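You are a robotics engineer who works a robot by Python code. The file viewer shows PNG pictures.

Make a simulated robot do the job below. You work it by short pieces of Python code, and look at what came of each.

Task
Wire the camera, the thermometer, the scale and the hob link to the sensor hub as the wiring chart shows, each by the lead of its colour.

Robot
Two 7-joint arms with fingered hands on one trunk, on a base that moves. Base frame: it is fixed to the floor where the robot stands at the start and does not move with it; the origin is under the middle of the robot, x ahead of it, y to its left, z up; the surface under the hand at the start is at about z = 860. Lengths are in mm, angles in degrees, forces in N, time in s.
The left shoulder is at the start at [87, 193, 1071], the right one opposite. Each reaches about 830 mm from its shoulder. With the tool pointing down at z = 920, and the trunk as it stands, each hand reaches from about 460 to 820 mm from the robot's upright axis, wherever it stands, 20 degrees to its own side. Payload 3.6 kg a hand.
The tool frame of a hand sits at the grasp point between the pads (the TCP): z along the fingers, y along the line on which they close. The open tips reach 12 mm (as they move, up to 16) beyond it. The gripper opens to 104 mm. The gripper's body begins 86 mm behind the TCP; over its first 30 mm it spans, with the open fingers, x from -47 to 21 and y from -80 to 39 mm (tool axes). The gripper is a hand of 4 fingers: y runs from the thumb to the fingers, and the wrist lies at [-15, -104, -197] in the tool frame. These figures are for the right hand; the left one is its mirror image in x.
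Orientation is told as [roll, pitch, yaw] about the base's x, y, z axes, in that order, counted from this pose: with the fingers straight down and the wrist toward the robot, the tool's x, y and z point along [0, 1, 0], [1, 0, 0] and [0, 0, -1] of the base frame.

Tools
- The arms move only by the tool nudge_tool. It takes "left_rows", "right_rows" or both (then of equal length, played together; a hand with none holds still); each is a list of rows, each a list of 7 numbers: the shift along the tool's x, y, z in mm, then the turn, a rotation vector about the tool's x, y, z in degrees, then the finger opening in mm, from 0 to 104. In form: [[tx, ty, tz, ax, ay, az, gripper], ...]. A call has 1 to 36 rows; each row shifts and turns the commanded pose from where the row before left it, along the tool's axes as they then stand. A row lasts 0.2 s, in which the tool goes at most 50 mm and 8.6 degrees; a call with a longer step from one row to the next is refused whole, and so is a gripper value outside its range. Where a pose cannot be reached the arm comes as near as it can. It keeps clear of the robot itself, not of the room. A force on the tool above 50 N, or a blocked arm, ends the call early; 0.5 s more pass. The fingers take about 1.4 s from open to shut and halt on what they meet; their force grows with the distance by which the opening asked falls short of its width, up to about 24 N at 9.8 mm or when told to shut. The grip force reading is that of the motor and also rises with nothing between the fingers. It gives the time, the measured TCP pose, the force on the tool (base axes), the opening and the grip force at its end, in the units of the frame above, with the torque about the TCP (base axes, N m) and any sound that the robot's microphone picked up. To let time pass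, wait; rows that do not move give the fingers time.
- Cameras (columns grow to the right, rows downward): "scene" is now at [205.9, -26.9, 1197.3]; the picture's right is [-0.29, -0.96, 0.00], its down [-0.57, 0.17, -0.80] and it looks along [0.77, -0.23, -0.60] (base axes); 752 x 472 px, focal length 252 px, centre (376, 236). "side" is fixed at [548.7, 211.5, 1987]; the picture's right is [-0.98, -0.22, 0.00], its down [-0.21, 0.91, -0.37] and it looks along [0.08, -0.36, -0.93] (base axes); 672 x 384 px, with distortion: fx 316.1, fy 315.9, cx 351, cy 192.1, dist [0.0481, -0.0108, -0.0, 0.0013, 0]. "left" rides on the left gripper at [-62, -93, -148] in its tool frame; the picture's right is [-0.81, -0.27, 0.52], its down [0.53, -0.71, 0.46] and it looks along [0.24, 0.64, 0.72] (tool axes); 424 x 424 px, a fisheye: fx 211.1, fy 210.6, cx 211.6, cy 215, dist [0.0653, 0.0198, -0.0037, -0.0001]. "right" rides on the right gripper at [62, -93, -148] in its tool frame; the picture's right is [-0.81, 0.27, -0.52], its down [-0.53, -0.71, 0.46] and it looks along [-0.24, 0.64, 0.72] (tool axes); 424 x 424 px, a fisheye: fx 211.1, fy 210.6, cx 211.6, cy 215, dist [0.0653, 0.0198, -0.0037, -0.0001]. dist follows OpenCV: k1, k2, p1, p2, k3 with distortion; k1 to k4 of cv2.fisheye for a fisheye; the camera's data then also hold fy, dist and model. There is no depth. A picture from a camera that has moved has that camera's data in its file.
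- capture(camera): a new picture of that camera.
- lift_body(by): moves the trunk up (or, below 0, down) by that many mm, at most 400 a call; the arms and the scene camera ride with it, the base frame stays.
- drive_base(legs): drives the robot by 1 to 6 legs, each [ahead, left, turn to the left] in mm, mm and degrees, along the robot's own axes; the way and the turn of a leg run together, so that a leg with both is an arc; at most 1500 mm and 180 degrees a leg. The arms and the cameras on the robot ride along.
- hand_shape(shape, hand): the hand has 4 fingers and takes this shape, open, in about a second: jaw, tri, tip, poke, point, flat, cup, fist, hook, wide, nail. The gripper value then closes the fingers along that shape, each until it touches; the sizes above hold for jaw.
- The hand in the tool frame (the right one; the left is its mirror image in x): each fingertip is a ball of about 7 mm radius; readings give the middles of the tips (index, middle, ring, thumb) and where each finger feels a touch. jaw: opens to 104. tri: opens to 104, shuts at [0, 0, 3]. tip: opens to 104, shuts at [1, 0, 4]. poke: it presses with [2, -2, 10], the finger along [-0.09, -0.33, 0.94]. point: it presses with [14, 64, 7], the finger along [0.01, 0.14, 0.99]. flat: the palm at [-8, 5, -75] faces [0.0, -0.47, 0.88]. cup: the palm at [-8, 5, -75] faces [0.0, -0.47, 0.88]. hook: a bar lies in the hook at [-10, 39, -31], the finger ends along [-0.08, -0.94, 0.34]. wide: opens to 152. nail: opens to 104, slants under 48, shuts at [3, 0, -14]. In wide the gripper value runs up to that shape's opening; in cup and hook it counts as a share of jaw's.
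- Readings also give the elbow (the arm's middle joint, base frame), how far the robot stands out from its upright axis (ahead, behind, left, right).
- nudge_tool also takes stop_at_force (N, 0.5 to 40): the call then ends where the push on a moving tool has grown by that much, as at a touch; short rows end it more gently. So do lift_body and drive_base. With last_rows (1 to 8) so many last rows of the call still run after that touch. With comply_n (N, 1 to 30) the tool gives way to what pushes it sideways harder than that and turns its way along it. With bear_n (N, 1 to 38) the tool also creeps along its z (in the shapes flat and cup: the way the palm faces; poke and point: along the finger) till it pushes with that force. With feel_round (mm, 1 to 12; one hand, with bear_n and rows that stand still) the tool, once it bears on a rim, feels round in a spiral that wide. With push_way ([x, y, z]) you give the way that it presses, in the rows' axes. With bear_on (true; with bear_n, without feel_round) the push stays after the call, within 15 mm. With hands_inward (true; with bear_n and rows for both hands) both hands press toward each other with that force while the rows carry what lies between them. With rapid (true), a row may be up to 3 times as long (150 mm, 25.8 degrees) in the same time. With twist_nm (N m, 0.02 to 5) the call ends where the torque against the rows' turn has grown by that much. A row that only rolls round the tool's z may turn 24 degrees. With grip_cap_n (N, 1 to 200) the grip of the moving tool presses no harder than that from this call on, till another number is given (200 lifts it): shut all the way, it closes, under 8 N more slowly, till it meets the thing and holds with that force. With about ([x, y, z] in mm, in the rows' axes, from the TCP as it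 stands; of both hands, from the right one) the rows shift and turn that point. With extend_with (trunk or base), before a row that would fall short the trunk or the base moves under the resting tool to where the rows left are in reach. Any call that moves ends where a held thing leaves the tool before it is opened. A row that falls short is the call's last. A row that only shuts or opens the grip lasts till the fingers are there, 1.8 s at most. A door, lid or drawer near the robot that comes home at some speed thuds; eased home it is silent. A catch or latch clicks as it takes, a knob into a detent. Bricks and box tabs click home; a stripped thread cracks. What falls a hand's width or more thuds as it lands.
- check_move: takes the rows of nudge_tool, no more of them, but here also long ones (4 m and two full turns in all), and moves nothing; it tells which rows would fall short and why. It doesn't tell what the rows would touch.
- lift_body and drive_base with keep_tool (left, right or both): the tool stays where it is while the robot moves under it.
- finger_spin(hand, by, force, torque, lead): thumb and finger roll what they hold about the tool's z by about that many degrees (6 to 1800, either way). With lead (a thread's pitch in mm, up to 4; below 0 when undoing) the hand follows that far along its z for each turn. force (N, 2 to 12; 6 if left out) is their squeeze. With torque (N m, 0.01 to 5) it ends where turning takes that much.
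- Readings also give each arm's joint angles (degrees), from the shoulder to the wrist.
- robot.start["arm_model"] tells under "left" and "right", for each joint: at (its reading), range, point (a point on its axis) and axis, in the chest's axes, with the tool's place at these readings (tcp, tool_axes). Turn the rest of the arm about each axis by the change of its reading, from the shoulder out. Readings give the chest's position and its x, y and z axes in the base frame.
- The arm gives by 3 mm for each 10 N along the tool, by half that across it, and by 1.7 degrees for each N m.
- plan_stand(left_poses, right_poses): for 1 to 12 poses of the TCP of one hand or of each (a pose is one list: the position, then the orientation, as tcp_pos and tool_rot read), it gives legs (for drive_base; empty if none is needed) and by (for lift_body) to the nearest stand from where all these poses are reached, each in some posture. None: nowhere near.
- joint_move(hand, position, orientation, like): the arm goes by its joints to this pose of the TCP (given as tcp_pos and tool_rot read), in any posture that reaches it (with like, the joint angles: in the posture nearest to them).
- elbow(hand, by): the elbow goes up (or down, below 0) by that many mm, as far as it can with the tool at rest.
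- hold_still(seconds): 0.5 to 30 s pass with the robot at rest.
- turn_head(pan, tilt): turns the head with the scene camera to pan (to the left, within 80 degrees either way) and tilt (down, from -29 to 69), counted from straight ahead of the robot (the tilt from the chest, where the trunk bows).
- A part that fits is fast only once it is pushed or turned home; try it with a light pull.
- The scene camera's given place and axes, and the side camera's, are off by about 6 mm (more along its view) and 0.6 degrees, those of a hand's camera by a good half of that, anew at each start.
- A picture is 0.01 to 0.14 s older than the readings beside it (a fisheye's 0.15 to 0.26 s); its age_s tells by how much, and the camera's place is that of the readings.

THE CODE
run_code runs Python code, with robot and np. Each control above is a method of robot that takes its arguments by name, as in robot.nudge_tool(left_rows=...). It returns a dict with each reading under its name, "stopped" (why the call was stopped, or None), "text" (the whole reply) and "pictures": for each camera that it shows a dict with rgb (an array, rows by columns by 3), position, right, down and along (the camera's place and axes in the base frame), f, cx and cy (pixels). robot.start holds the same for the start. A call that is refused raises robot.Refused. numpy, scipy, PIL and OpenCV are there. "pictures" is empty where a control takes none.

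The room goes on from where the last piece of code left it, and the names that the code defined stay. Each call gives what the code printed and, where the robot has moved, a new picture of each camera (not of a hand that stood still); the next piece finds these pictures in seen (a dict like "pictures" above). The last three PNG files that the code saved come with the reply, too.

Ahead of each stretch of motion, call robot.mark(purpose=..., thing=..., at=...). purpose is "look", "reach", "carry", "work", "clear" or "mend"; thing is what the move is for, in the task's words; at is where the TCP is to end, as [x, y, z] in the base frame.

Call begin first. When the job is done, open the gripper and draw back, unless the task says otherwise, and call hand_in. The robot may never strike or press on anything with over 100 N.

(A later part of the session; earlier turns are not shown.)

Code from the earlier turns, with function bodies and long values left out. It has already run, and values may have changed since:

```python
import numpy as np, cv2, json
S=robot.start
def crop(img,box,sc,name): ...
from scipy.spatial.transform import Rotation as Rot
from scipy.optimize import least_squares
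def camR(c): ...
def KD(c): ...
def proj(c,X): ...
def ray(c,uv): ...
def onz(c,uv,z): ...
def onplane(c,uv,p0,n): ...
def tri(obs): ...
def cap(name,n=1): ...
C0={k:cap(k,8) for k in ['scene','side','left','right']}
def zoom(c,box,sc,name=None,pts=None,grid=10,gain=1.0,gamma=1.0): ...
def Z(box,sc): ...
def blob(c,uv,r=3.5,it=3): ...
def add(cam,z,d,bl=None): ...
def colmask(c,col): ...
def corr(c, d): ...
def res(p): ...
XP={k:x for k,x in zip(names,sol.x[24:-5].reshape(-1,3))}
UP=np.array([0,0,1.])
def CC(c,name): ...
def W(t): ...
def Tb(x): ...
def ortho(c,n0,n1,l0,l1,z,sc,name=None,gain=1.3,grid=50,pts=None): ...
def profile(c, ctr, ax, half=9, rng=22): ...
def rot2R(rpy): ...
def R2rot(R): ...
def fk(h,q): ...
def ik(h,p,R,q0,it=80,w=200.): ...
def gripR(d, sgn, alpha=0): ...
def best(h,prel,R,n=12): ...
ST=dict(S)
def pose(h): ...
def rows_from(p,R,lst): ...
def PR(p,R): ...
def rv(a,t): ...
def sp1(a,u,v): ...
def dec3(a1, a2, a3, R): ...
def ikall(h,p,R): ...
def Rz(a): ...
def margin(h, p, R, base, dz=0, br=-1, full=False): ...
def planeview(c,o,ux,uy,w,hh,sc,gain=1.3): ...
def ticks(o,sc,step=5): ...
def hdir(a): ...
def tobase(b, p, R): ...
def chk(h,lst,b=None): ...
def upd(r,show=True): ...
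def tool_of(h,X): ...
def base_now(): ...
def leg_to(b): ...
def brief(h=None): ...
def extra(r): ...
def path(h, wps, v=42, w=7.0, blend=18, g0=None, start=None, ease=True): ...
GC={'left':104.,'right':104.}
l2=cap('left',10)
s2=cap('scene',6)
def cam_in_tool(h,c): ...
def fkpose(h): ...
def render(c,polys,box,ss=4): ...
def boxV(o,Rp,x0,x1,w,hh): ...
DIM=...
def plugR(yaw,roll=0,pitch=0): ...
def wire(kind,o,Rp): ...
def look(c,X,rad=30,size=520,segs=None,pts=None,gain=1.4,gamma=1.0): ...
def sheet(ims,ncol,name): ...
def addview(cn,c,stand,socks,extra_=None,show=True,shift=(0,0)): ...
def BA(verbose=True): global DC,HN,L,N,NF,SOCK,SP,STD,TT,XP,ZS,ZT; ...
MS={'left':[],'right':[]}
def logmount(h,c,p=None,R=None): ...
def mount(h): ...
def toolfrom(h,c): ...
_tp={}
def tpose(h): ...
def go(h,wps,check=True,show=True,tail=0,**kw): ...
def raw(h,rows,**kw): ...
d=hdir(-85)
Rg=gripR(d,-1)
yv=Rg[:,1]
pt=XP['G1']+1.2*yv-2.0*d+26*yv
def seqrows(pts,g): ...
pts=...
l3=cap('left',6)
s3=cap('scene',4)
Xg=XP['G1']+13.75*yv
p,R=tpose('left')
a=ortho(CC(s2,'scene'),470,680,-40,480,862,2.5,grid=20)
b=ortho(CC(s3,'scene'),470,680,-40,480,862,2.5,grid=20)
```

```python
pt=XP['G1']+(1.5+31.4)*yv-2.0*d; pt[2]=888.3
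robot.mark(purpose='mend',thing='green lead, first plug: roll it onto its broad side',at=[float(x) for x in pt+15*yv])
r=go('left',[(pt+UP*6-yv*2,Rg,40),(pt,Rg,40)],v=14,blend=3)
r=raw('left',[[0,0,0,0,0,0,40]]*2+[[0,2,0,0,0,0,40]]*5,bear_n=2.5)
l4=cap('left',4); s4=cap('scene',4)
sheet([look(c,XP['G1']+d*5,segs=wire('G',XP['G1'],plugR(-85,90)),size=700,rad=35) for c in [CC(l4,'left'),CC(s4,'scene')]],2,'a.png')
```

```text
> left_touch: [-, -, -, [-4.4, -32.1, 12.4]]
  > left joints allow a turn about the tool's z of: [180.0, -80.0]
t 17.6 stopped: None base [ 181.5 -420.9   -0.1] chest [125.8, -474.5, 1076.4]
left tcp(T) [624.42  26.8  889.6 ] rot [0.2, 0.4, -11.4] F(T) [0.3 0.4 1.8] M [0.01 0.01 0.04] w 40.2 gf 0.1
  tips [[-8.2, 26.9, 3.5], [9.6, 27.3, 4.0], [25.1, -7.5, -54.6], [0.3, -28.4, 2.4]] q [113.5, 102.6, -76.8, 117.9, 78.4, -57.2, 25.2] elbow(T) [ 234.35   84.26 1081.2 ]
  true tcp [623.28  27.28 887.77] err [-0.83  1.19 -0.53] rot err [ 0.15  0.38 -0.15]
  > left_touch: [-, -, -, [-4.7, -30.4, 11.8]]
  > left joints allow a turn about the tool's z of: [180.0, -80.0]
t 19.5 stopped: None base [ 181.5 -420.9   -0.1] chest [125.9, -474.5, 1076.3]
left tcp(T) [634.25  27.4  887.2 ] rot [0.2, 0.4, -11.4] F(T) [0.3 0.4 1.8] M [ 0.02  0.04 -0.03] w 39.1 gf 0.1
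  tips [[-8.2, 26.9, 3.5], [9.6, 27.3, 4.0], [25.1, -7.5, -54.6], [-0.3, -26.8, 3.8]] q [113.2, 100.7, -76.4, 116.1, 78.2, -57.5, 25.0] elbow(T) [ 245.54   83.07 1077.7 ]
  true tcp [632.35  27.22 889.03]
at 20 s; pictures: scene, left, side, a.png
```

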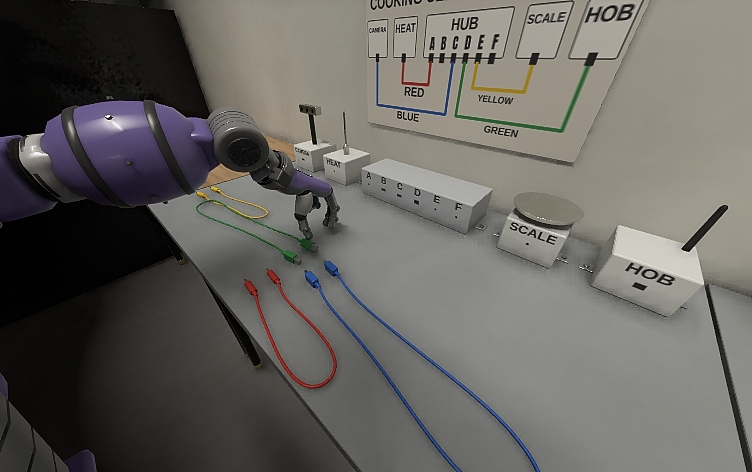

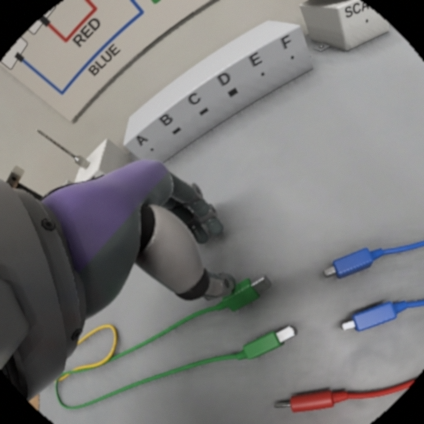

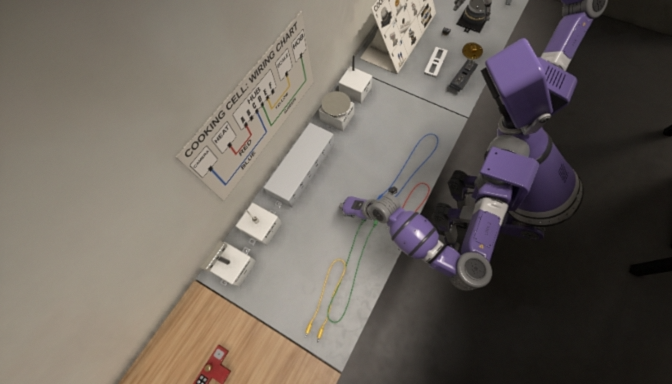

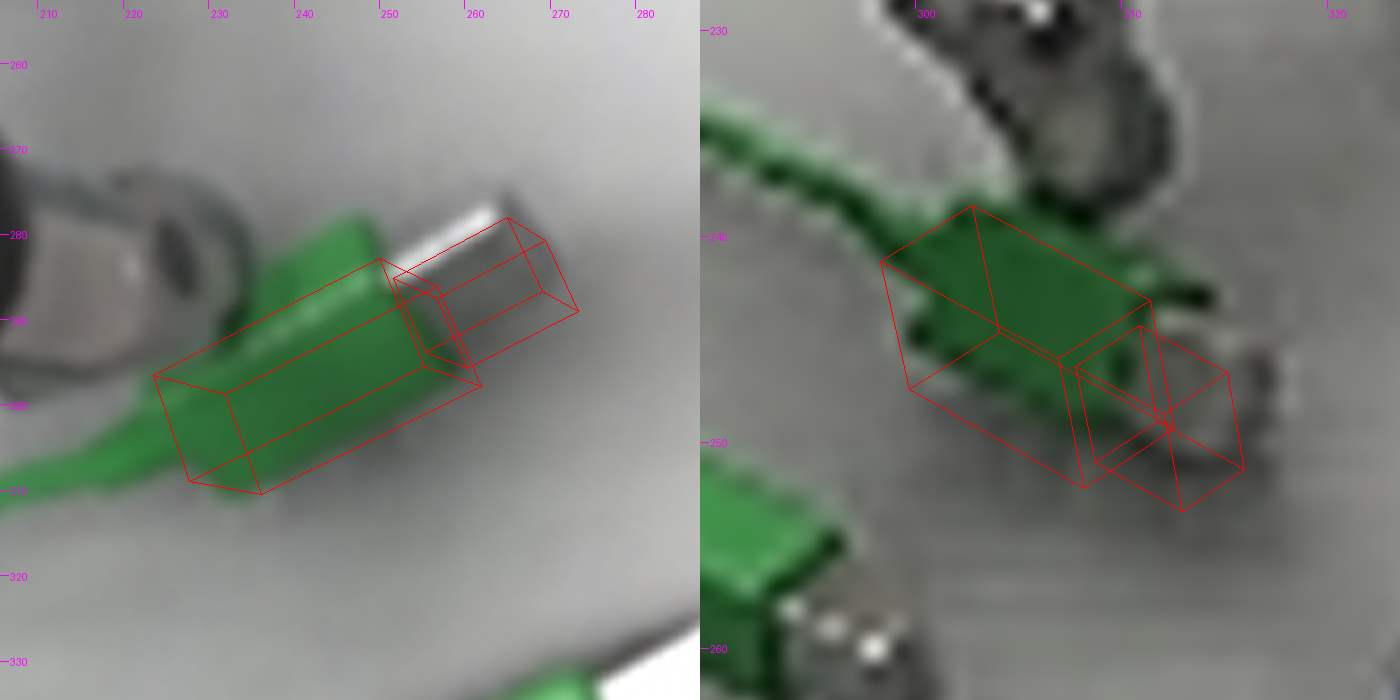

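```python
r=raw('left',[[0,2,0,0,0,0,40]]*4,bear_n=2.0)
l4=cap('left',4); s4=cap('scene',4)
sheet([look(c,Xg+d*5,segs=wire('G',Xg,plugR(-85,0)),size=700,rad=35) for c in [CC(l4,'left'),CC(s4,'scene')]],2,'a.png')
```

```text
> left joints allow a turn about the tool's z of: [180.0, -150.0]
t 21.1 stopped: None base [ 181.5 -420.9   -0.1] chest [125.9, -474.4, 1076.3]
left tcp(T) [641.66  27.71 887.5 ] rot [0.2, 0.4, -11.4] F(T) [-0.25 -0.91  0.3 ] M [ 0.   -0.01  0.02] w 40.8 gf 0.1
  tips [[-8.2, 26.9, 3.5], [9.6, 27.3, 4.0], [25.1, -7.5, -54.6], [0.1, -27.7, 2.7]] q [113.0, 99.2, -76.2, 114.7, 77.8, -57.6, 25.2] elbow(T) [ 253.84   85.3  1074.4 ]
  true tcp [642.2   27.16 886.33]
at 21 s; pictures: scene, left, side, a.png
```

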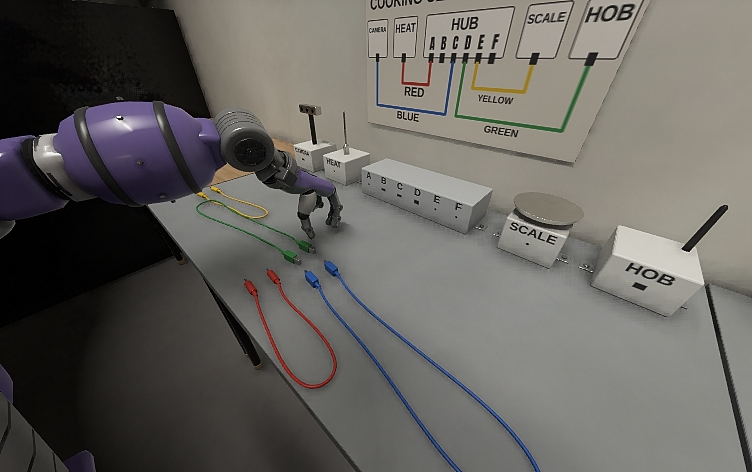

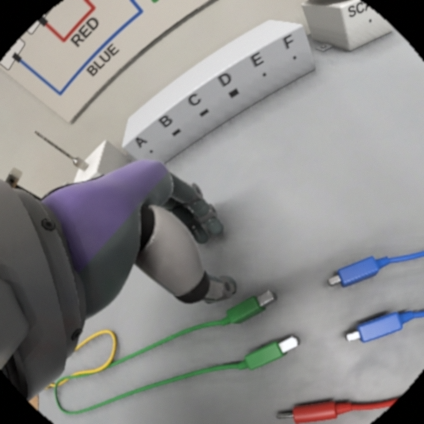

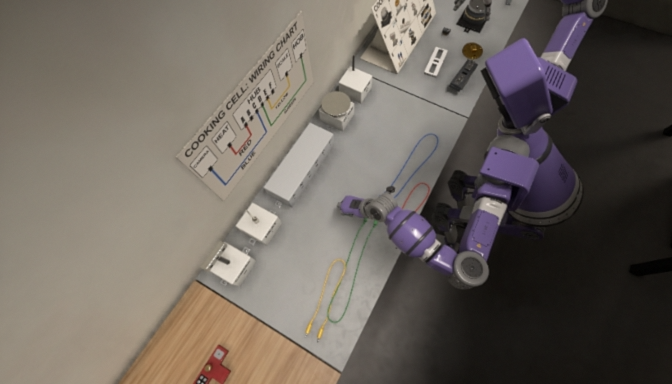

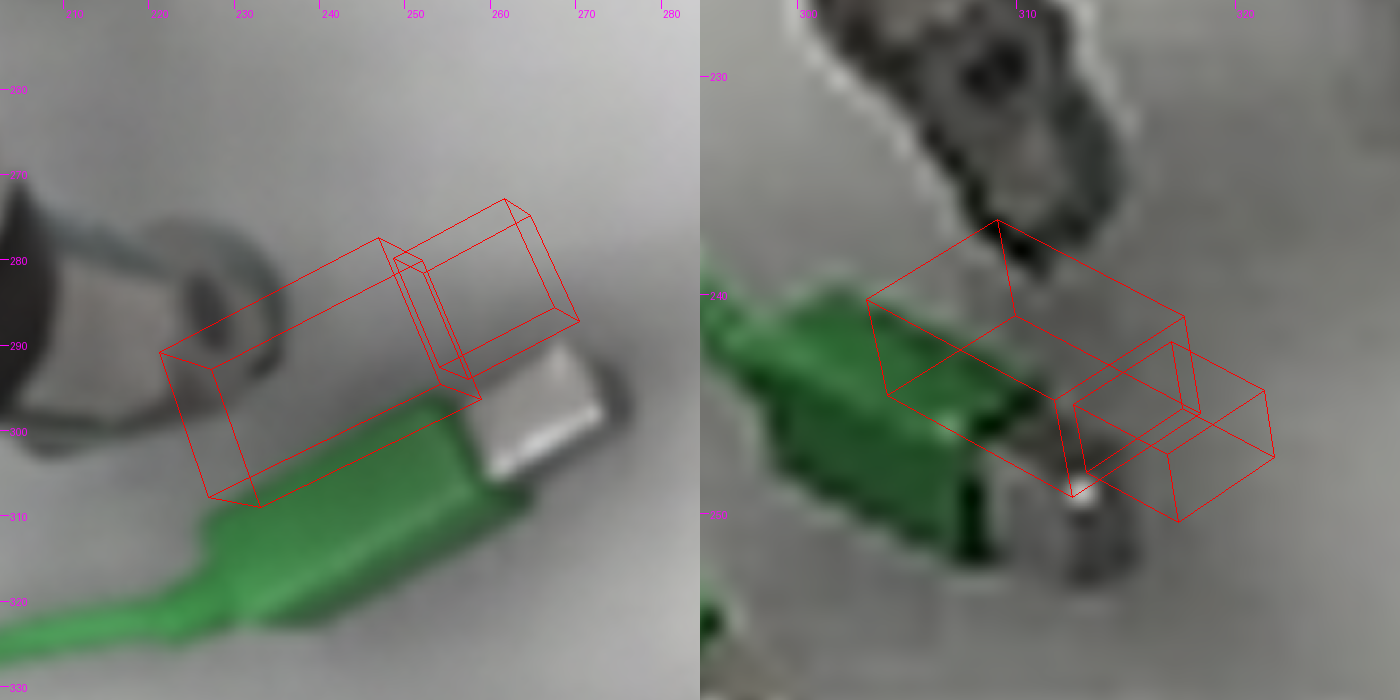

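```python
sheet([look(c,XP['G1']+d*5,segs=wire('G',XP['G1'],plugR(-85,90)),size=700,rad=35) for c in [CC(l4,'left'),CC(s4,'scene')]],2,'b.png')
p,R=tpose('left')
pt=XP['G1']+(-0.5-12.5)*yv-0.8*d; pt[2]=890.5
robot.mark(purpose='mend',thing='green lead, first plug: roll it onto its broad side',at=[float(x) for x in pt+25*yv-UP*10])
r=go('left',[(p+UP*11-yv*4,Rg,36),(pt+UP*8+yv*4,Rg,11),(pt,Rg,11)],v=16,blend=4)
l5=cap('left',4); s5=cap('scene',6); p,R=tpose('left')
sheet([look(c,p+R@np.array([0,0,5]),pts=[p+R@np.array(t) for t in ST['left_fingertips']],segs=wire('G',XP['G1'],plugR(-85,90)),size=780,rad=45,gain=2,gamma=0.7) for c in [CC(l5,'left'),CC(s5,'scene')]],2,'a.png')
```

```text
> left joints allow a turn about the tool's z of: [190.0, -80.0]
t 23.0 stopped: None base [ 181.5 -420.9   -0.1] chest [125.9, -474.4, 1076.3]
left tcp(T) [578.11  21.21 891.6 ] rot [0.1, -0.4, -11.4] F(T) [-0.41 -0.02  0.2 ] M [ 0.01  0.   -0.01] w 11.5 gf 0.0
  tips [[-7.9, 10.3, 3.1], [9.1, 11.7, 2.8], [23.9, -7.3, -57.5], [0.2, -9.4, 0.6]] q [112.2, 112.1, -76.7, 126.1, 80.1, -54.1, 24.7] elbow(T) [ 187.94   69.46 1088.3 ]
  true tcp [578.57  22.14 891.  ] err [0.08 1.25 0.5 ] rot err [ 0.09 -0.37 -0.07]
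at 23 s; pictures: scene, left, side, b.png, a.png
```

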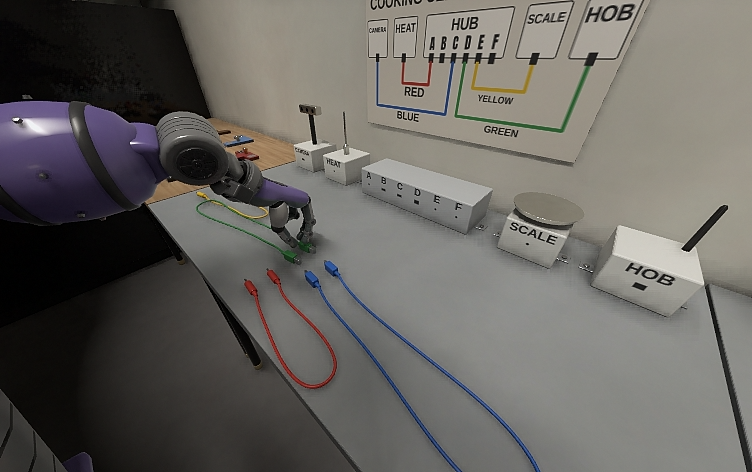

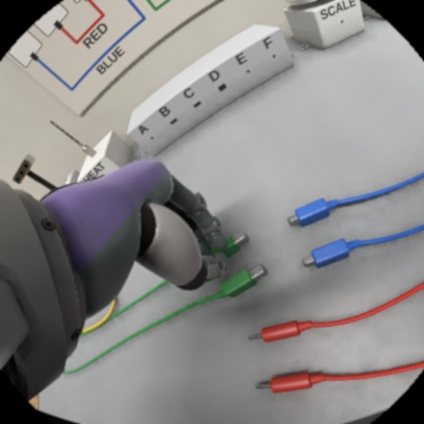

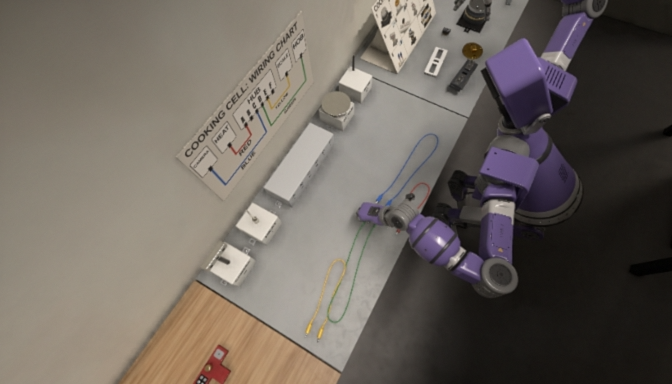

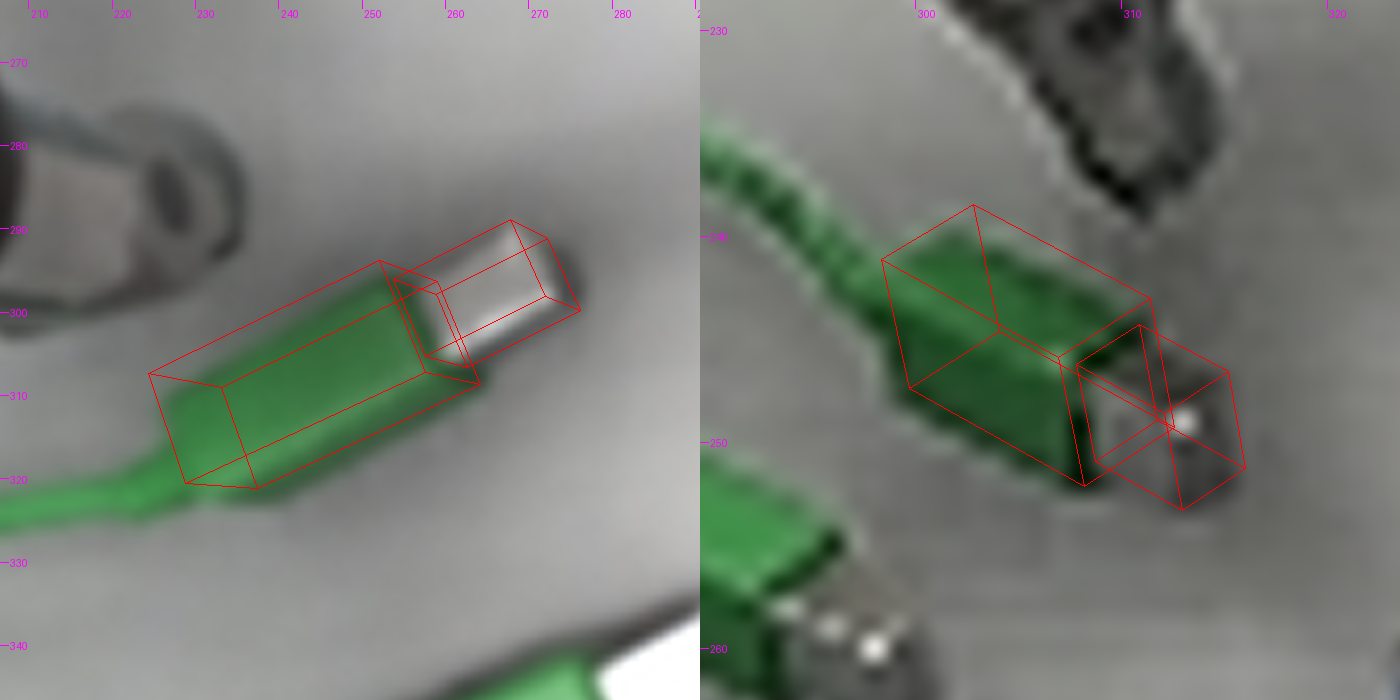

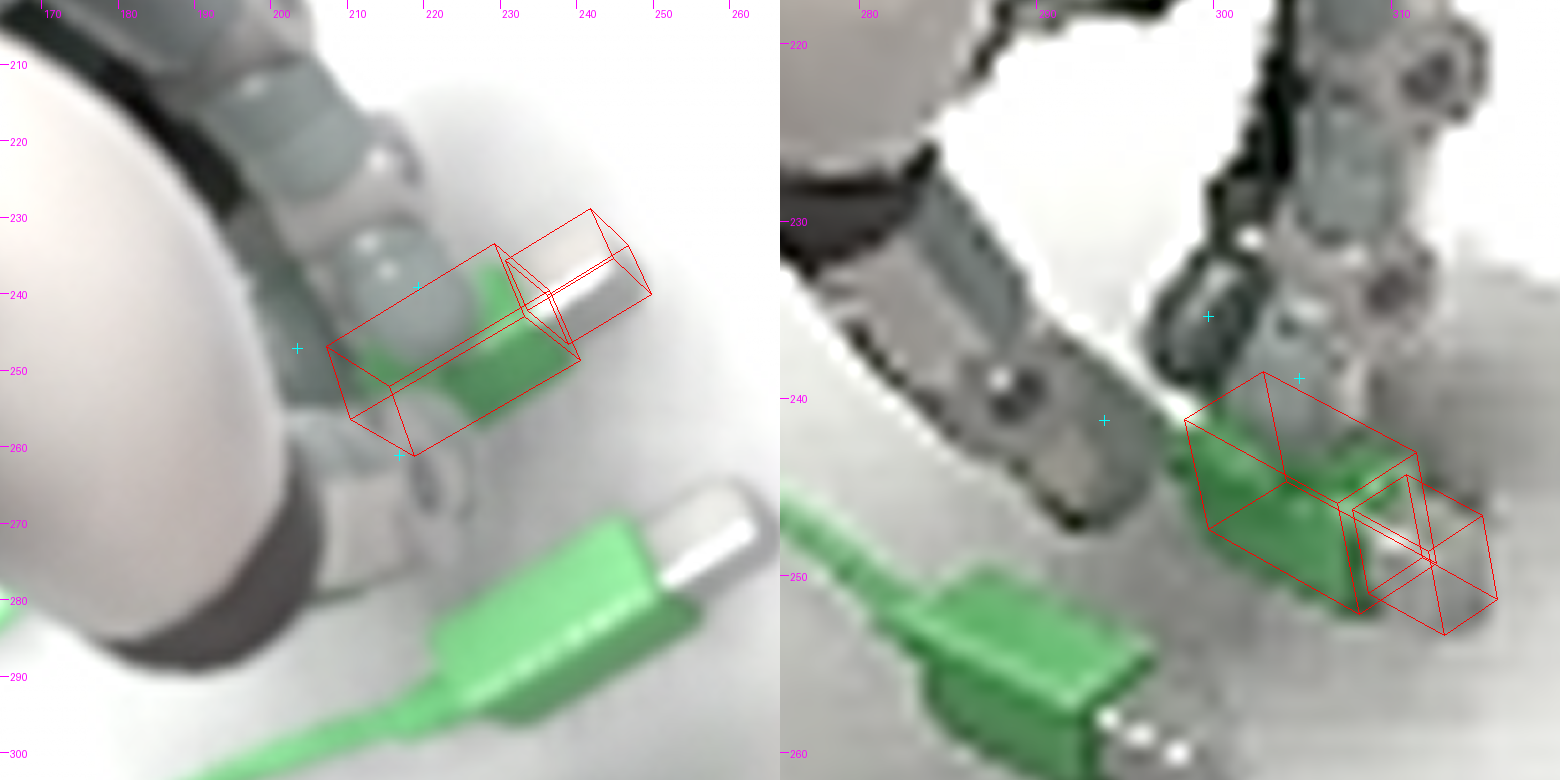

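```python
r=raw('left',[[-1.2,0,1.5,0,0,0,11]]+[[0,0,0,0,0,0,11]]*4,bear_n=3)
l5=cap('left',4); s5=cap('scene',6); p,R=tpose('left')
XG=XP['G1']-0.8*yv
sheet([look(c,p+R@np.array([0,0,5]),pts=[p+R@np.array(t) for t in ST['left_fingertips']],segs=wire('G',XG,plugR(-85,90)),size=780,rad=45,gain=2,gamma=0.7) for c in [CC(l5,'left'),CC(s5,'scene')]],2,'a.png')
print(R.T@(XG-p))
```

```text
> left_mean force: [-0.53, 0.63, 2.97]
  > left_touch: [[-7.1, 12.1, 11.9], -, -, -]
  > right_mean force: [-0.1, 0.22, -0.02]
  > left joints allow a turn about the tool's z of: [190.0, -80.0]
t 24.2 stopped: None base [ 181.5 -420.9   -0.1] chest [125.6, -474.5, 1076.4]
left tcp(T) [579.29  20.41 888.5 ] rot [0.1, -0.7, -11.4] F(T) [-0.91  0.25  3.4 ] M [-0.01 -0.06 -0.03] w 11.2 gf 0.0
  tips [[-7.7, 10.5, 3.8], [8.9, 11.5, 4.7], [24.7, -7.0, -55.7], [0.0, -14.3, 3.7]] q [111.9, 112.0, -77.1, 126.4, 79.2, -53.4, 25.4] elbow(T) [ 185.56   76.47 1091.2 ]
  true tcp [579.78  19.18 888.  ]
[ 0.99 10.84 20.31]
at 24 s; pictures: scene, side, a.png
```

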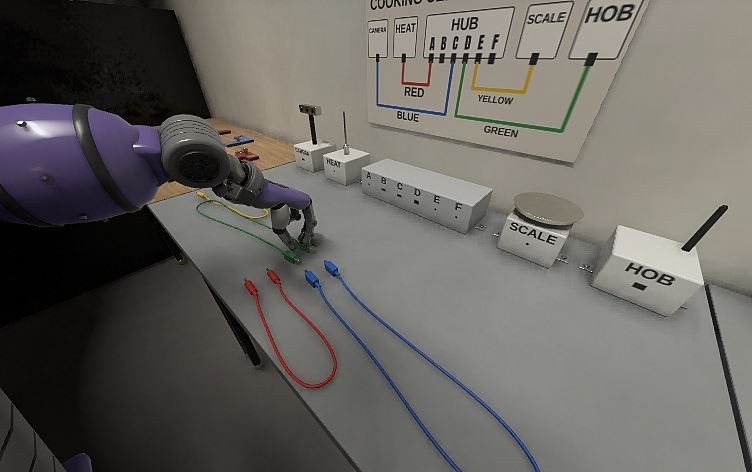

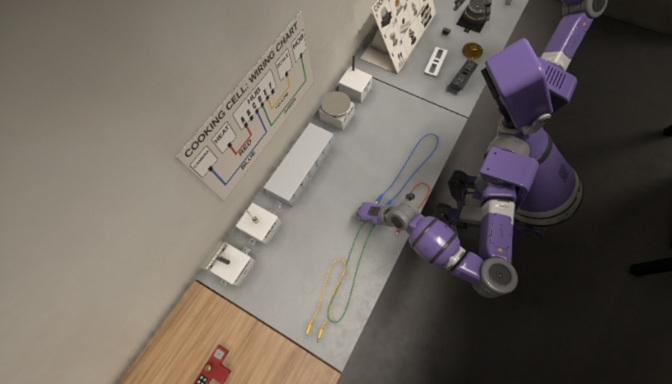

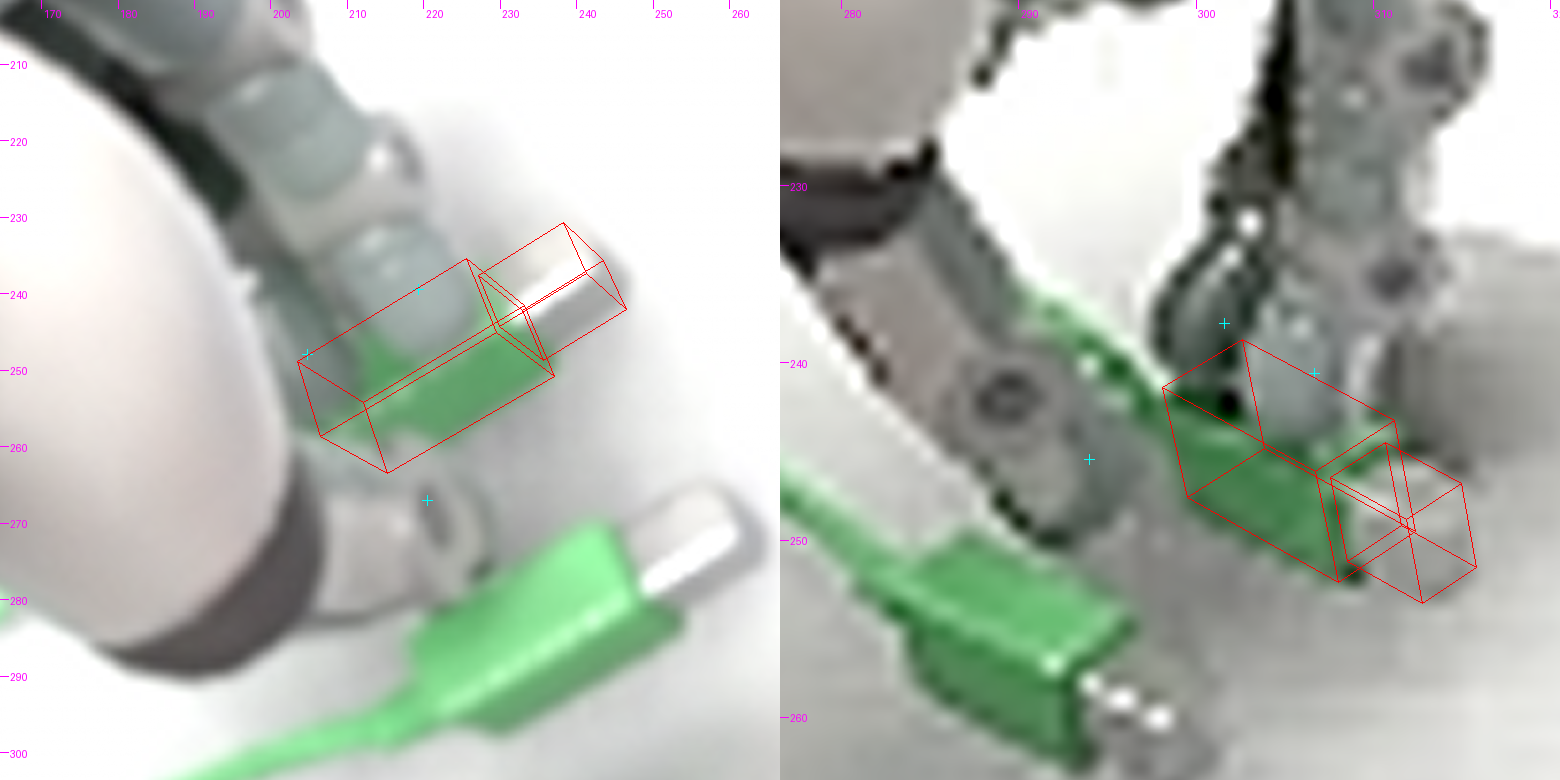

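```python
ARC=[(0,0,0),(0,2.2,-0.4),(0,4.4,-0.8),(0,6.7,-1.0),(0,9,-1.1),(0,11.5,-1.0),(0,13.9,-0.6),(0,16.3,0),(0,18.5,0.9),(0,20.3,1.9),(0,21.8,3.0),(0,23.0,4.2)]
r=raw('left',seqrows(ARC,11),bear_n=3)
l5=cap('left',4); s5=cap('scene',6); p,R=tpose('left')
Xg=XG+13.75*yv; Xg[2]=ZT+5.75
sheet([look(c,Xg,pts=[p+R@np.array(t) for t in ST['left_fingertips']],segs=wire('G',Xg,plugR(-85,0)),size=780,rad=40,gain=2,gamma=0.7) for c in [CC(l5,'left'),CC(s5,'scene')]],2,'a.png')
```

```text
> left_touch: [[-8.8, 8.2, 9.2], -, -, [0.9, -9.4, 7.8]]
  > left joints allow a turn about the tool's z of: [190.0, -80.0]
t 27.1 stopped: None base [ 181.5 -420.9   -0.1] chest [125.7, -474.4, 1076.4]
left tcp(T) [601.76  23.37 880.1 ] rot [0.1, -0.5, -11.3] F(T) [-0.32  0.74  1.2 ] M [-0.    0.04  0.04] w 10.8 gf 0.0
  tips [[-9.4, 12.4, 4.0], [9.3, 12.7, 4.2], [24.7, -7.0, -55.7], [0.0, -14.3, 3.7]] q [110.6, 107.6, -76.9, 122.7, 77.6, -53.1, 26.4] elbow(T) [ 206.36   75.92 1086.  ]
  true tcp [601.17  23.07 880.86]
at 27 s; pictures: scene, left, side, a.png
```

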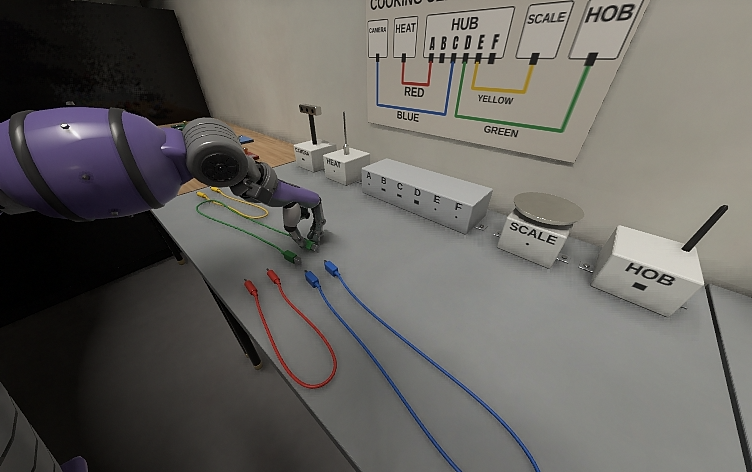

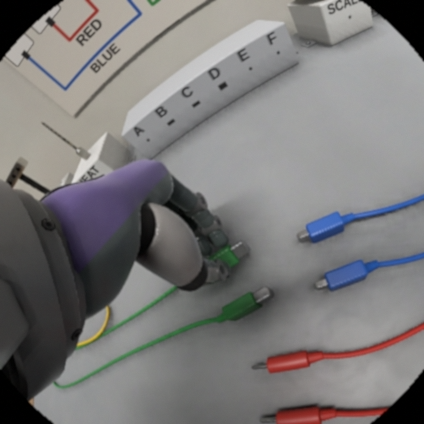

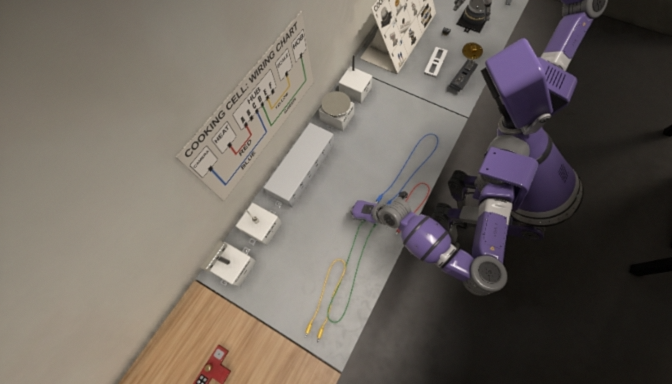

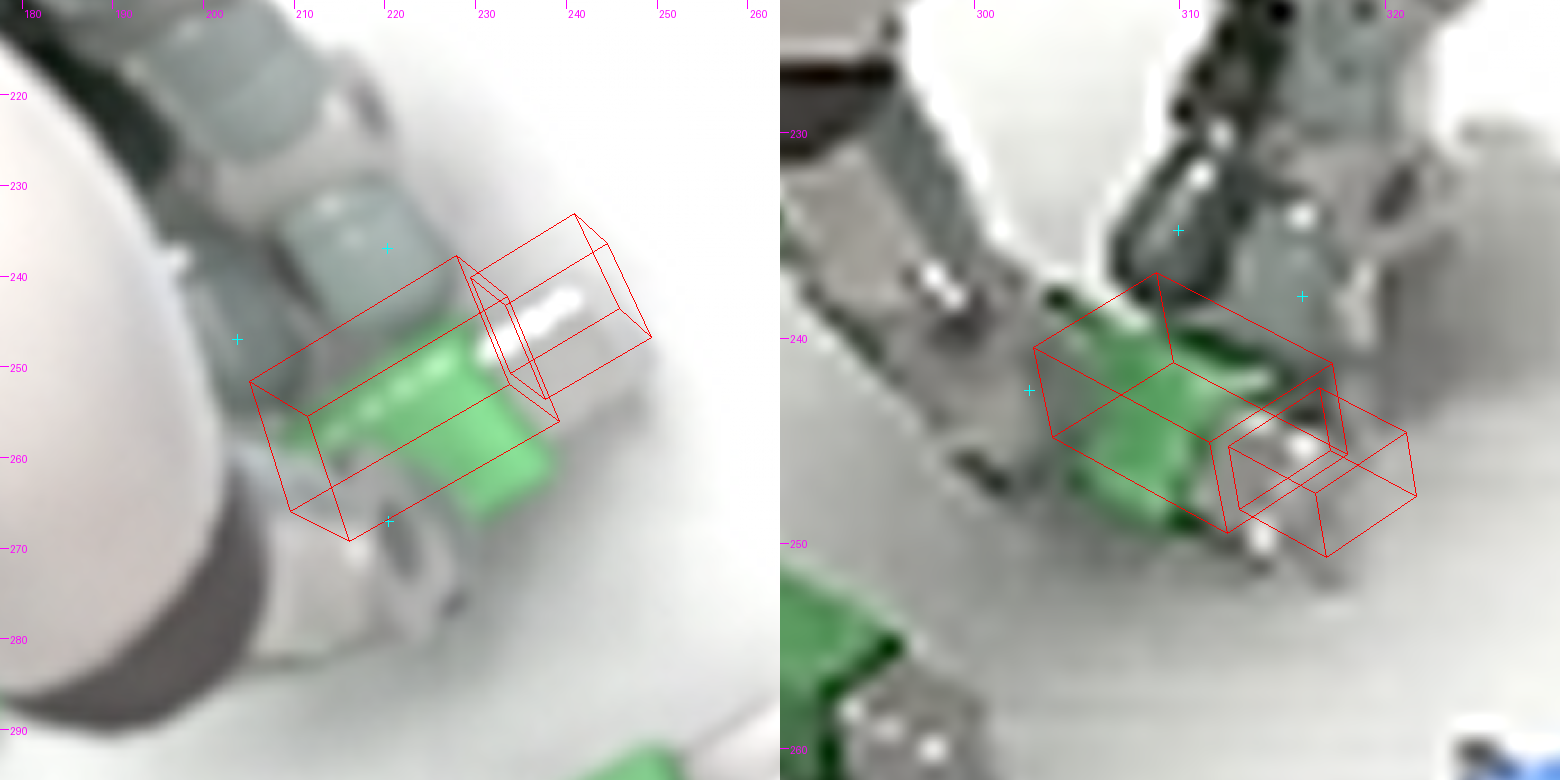

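```python
from scipy.optimize import minimize
def rboxV(o,Rp,x0,x1,w,hh,r=1.6):
    P_=[]
    for y in(-1,1):
        for z in(-1,1):
            for a in(0,45,90):
                yy=y*(w/2-r+r*np.cos(np.radians(a))); zz=z*(hh/2-r+r*np.sin(np.radians(a)))
                P_+=[[x0,yy,zz],[x1,yy,zz]]
    return o+np.array(P_)@Rp.T
def cylV(o,Rp,x0,x1,r0,r1):
    a=np.radians(np.arange(0,360,22.5))
    return o+np.vstack([np.c_[np.full(16,x0),r0*np.cos(a),r0*np.sin(a)],np.c_[np.full(16,x1),r1*np.cos(a),r1*np.sin(a)]])@Rp.T
def solids(kind,o,Rp):
    D_=DIM[kind]; b=D_['bl']/2
    body=cylV(o,Rp,-b,b,D_['bw']/2,D_['bw']/2) if kind=='J' else rboxV(o,Rp,-b,b,D_['bw'],D_['bh'])
    return body,cylV(o,Rp,-b-9,-b,2.6,3.5)
def noseV(kind,o,Rp):
    D_=DIM[kind]; b=D_['bl']/2
    return cylV(o,Rp,b,b+D_['nl'],D_['nw']/2,D_['nw']/2) if kind=='J' else rboxV(o,Rp,b,b+D_['nl'],D_['nw'],D_['nh'],1.0)
def sdf(c,V,G):
    uv=proj(c,V); hull=cv2.convexHull(uv.astype(np.float32)).reshape(-1,2).astype(float)
    e=np.roll(hull,-1,0)-hull; ln=np.linalg.norm(e,axis=1); k=ln>1e-4; n=np.c_[e[k,1],-e[k,0]]/ln[k,None]; hh=hull[k]
    if ((hull.mean(0)-hh)*n).sum(1).mean()>0: n=-n
    return (G@n.T-(hh*n).sum(1)).max(1)
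def sphV(o,r):
    u=np.random.default_rng(1).normal(size=(150,3)); return o+r*u/np.linalg.norm(u,axis=1)[:,None]
def fingers(h):
    p,R=tpose(h); t=np.array(ST[h+'_fingertips'],float); out=[]
    for i,(dv,r_) in {0:((0,12,-25),9.5),1:((0,12,-25),9.5),3:((0,-22,-25),11.5)}.items():
        out.append(np.vstack([sphV(p+R@t[i],r_),sphV(p+R@(t[i]+dv),r_+3)]))
    return out
def fitplug(kind,col,cs_,o,ang,occ=(),free=(1,1,1,1,1,1),prior=None,rad=30,nose_occ=True):
    data=[]
    for c in cs_:
        u=proj(c,o)[0]; k=np.linalg.norm(proj(c,o+camR(c)[0])[0]-u); r_=int(rad*k)+2
        H_,W_=c['rgb'].shape[:2]
        xs=np.arange(max(0,int(u[0])-r_),min(W_,int(u[0])+r_)); ys=np.arange(max(0,int(u[1])-r_),min(H_,int(u[1])+r_)); X,Y=np.meshgrid(xs,ys); G=np.c_[X.ravel(),Y.ravel()].astype(float)
        m=colmask(c,col)[Y,X].ravel(); pk=np.percentile(m[m>0.5*m.max()],35); bg=np.median(m); m=np.clip((m-bg)/(pk-bg),0,1)
        oc=np.zeros(len(G),bool)
        for V in occ: oc|=sdf(c,V,G)<0.5
        Rp=plugR(*ang); near=sdf(c,rboxV(o,Rp,-DIM[kind]['bl']/2-3,DIM[kind]['bl']/2+7,26,26),G)<0
        data.append((c,G[near],m[near],oc[near],0.45 if c.get('model')!='fisheye' else 0.6))
    fr=np.array(free,bool); x0=np.r_[Tb(o),ang]
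    def f(q):
        x=x0.copy(); x[fr]+=q; oo=W(x[:3]); Rp=plugR(*x[3:]); r=[]
        for c,G,m,oc,sg in data:
            a,b=solids(kind,oo,Rp); s=np.minimum(sdf(c,a,G),sdf(c,b,G)); mm=1/(1+np.exp(np.clip(s/sg,-30,30)))
            o2=oc|(sdf(c,noseV(kind,oo,Rp),G)<0.5) if (nose_occ and (c['position']-oo)@Rp[:,0]>10) else oc
            e=mm-m; r.append(np.where(o2&(e>0),0,e)/0.25)
        r.append(q/np.array(prior if prior is not None else [5,5,5,15,25,10])[fr])
        return np.concatenate(r)
    s=least_squares(f,np.zeros(fr.sum()),diff_step=None,x_scale=np.array([1,1,1,3,5,3])[fr],loss='soft_l1',jac=lambda q:np.array([(f(q+e_*0.15)-f(q-e_*0.15))/0.3 for e_ in np.eye(len(q))]).T)
    x=x0.copy(); x[fr]+=s.x; return W(x[:3]),x[3:],s.cost
cl=CC(l5,'left'); cs=CC(s5,'scene'); occ=fingers('left')
for r0 in [-20,-45,20,45]:
    o,a,cst=fitplug('G','g',[cl,cs],W([599,22,869]),[-85,r0,0],occ); print(Tb(o),a,cst)
    if r0==-20 or cst<bst[2]: bst=(o,a,cst)
o,a,_=bst
sheet([look(c,o,segs=wire('G',o,plugR(*a)),size=780,rad=40,gain=2,gamma=0.7) for c in [cl,cs]],2,'a.png')
p,R=tpose('left'); print('in tool',R.T@(o-p),R.T@plugR(*a))
```

```text
[596.07  20.6  870.51] [-94.55  -0.59  18.52] 55.78940206321124
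[596.07  20.61 870.52] [-94.93  -0.9   18.6 ] 52.51685035939079
[596.09  20.61 870.49] [-94.99  -0.6   18.74] 53.185184312967266
[596.81  20.75 869.46] [-97.13  65.78  20.66] 50.998279341525276
in tool [-1.98 -4.63 11.37] [[-0.91  0.23  0.33]
 [-0.19  0.47 -0.86]
 [-0.36 -0.85 -0.39]]
at 27 s; pictures: a.png
```

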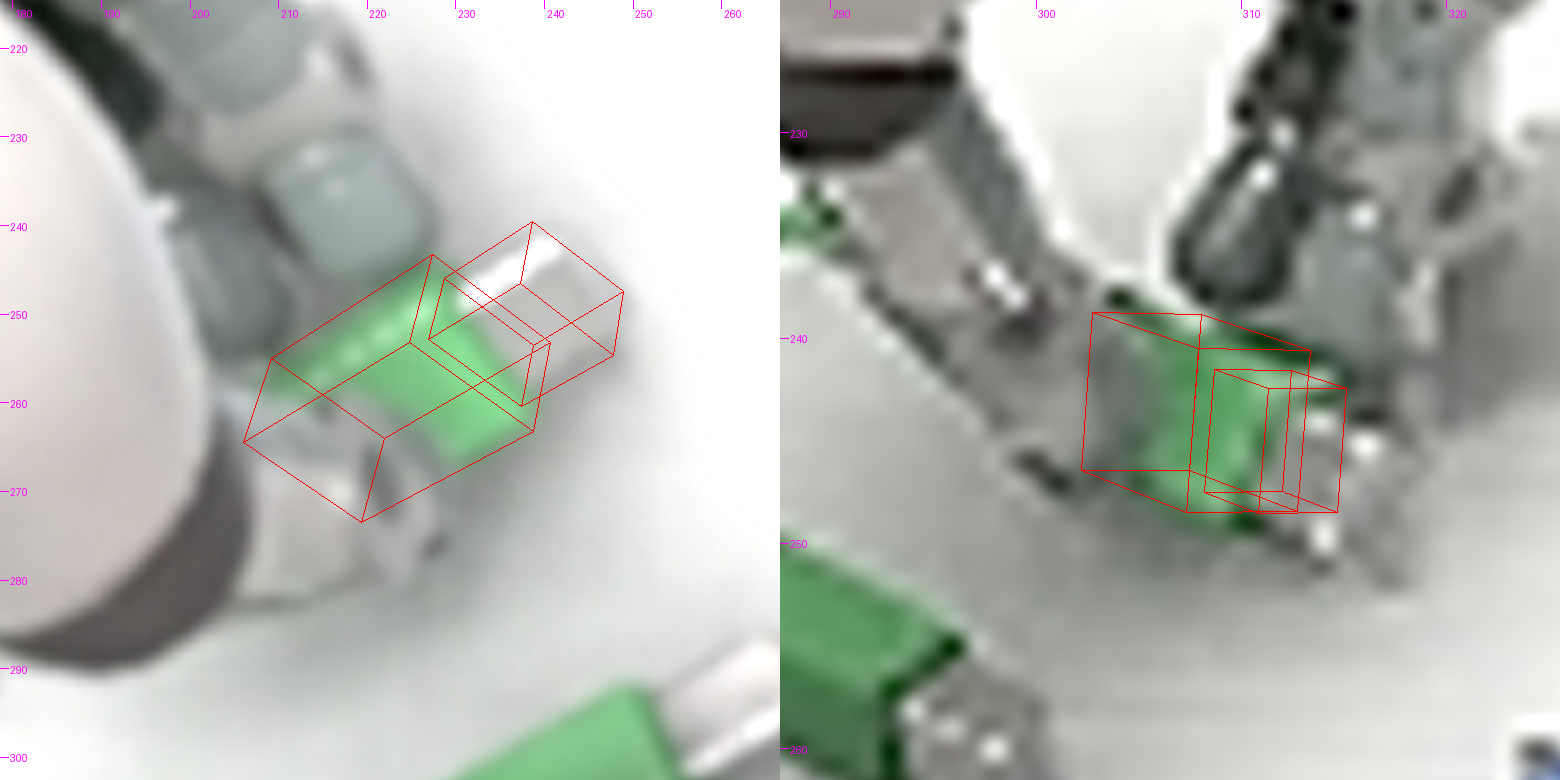

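```python
ims=[]
for c in [cl,cs]:
    for roll in [50,38,26]:
        t_=np.radians(90-roll); zc=ZT+5.75*np.sin(t_)+8*np.cos(t_)
        o,a,cst=fitplug('G','g',[cl,cs],W([598,22,zc]),[-85,roll,0],occ,free=(1,1,0,1,0,0),prior=[5,5,5,3,25,10])
        if c is cl: print(Tb(o),a,cst)
        ims.append(look(c,W([598,18,868]),segs=wire('G',o,plugR(*a)),size=520,rad=28,gain=1.7,gamma=0.8))
sheet(ims,3,'a.png')
sheet([look(c,W([598,18,868]),size=780,rad=28,gain=1.7,gamma=0.8) for c in [cl,cs]],2,'b.png')
```

```text
[596.45  21.8  869.66] [-83.57  50.     0.  ] 95.17134556938694
[597.27  21.98 869.3 ] [-84.45  38.     0.  ] 138.59095424065674
[597.57  22.08 868.51] [-85.47  26.     0.  ] 154.6792999961333
at 27 s; pictures: a.png, b.png
```

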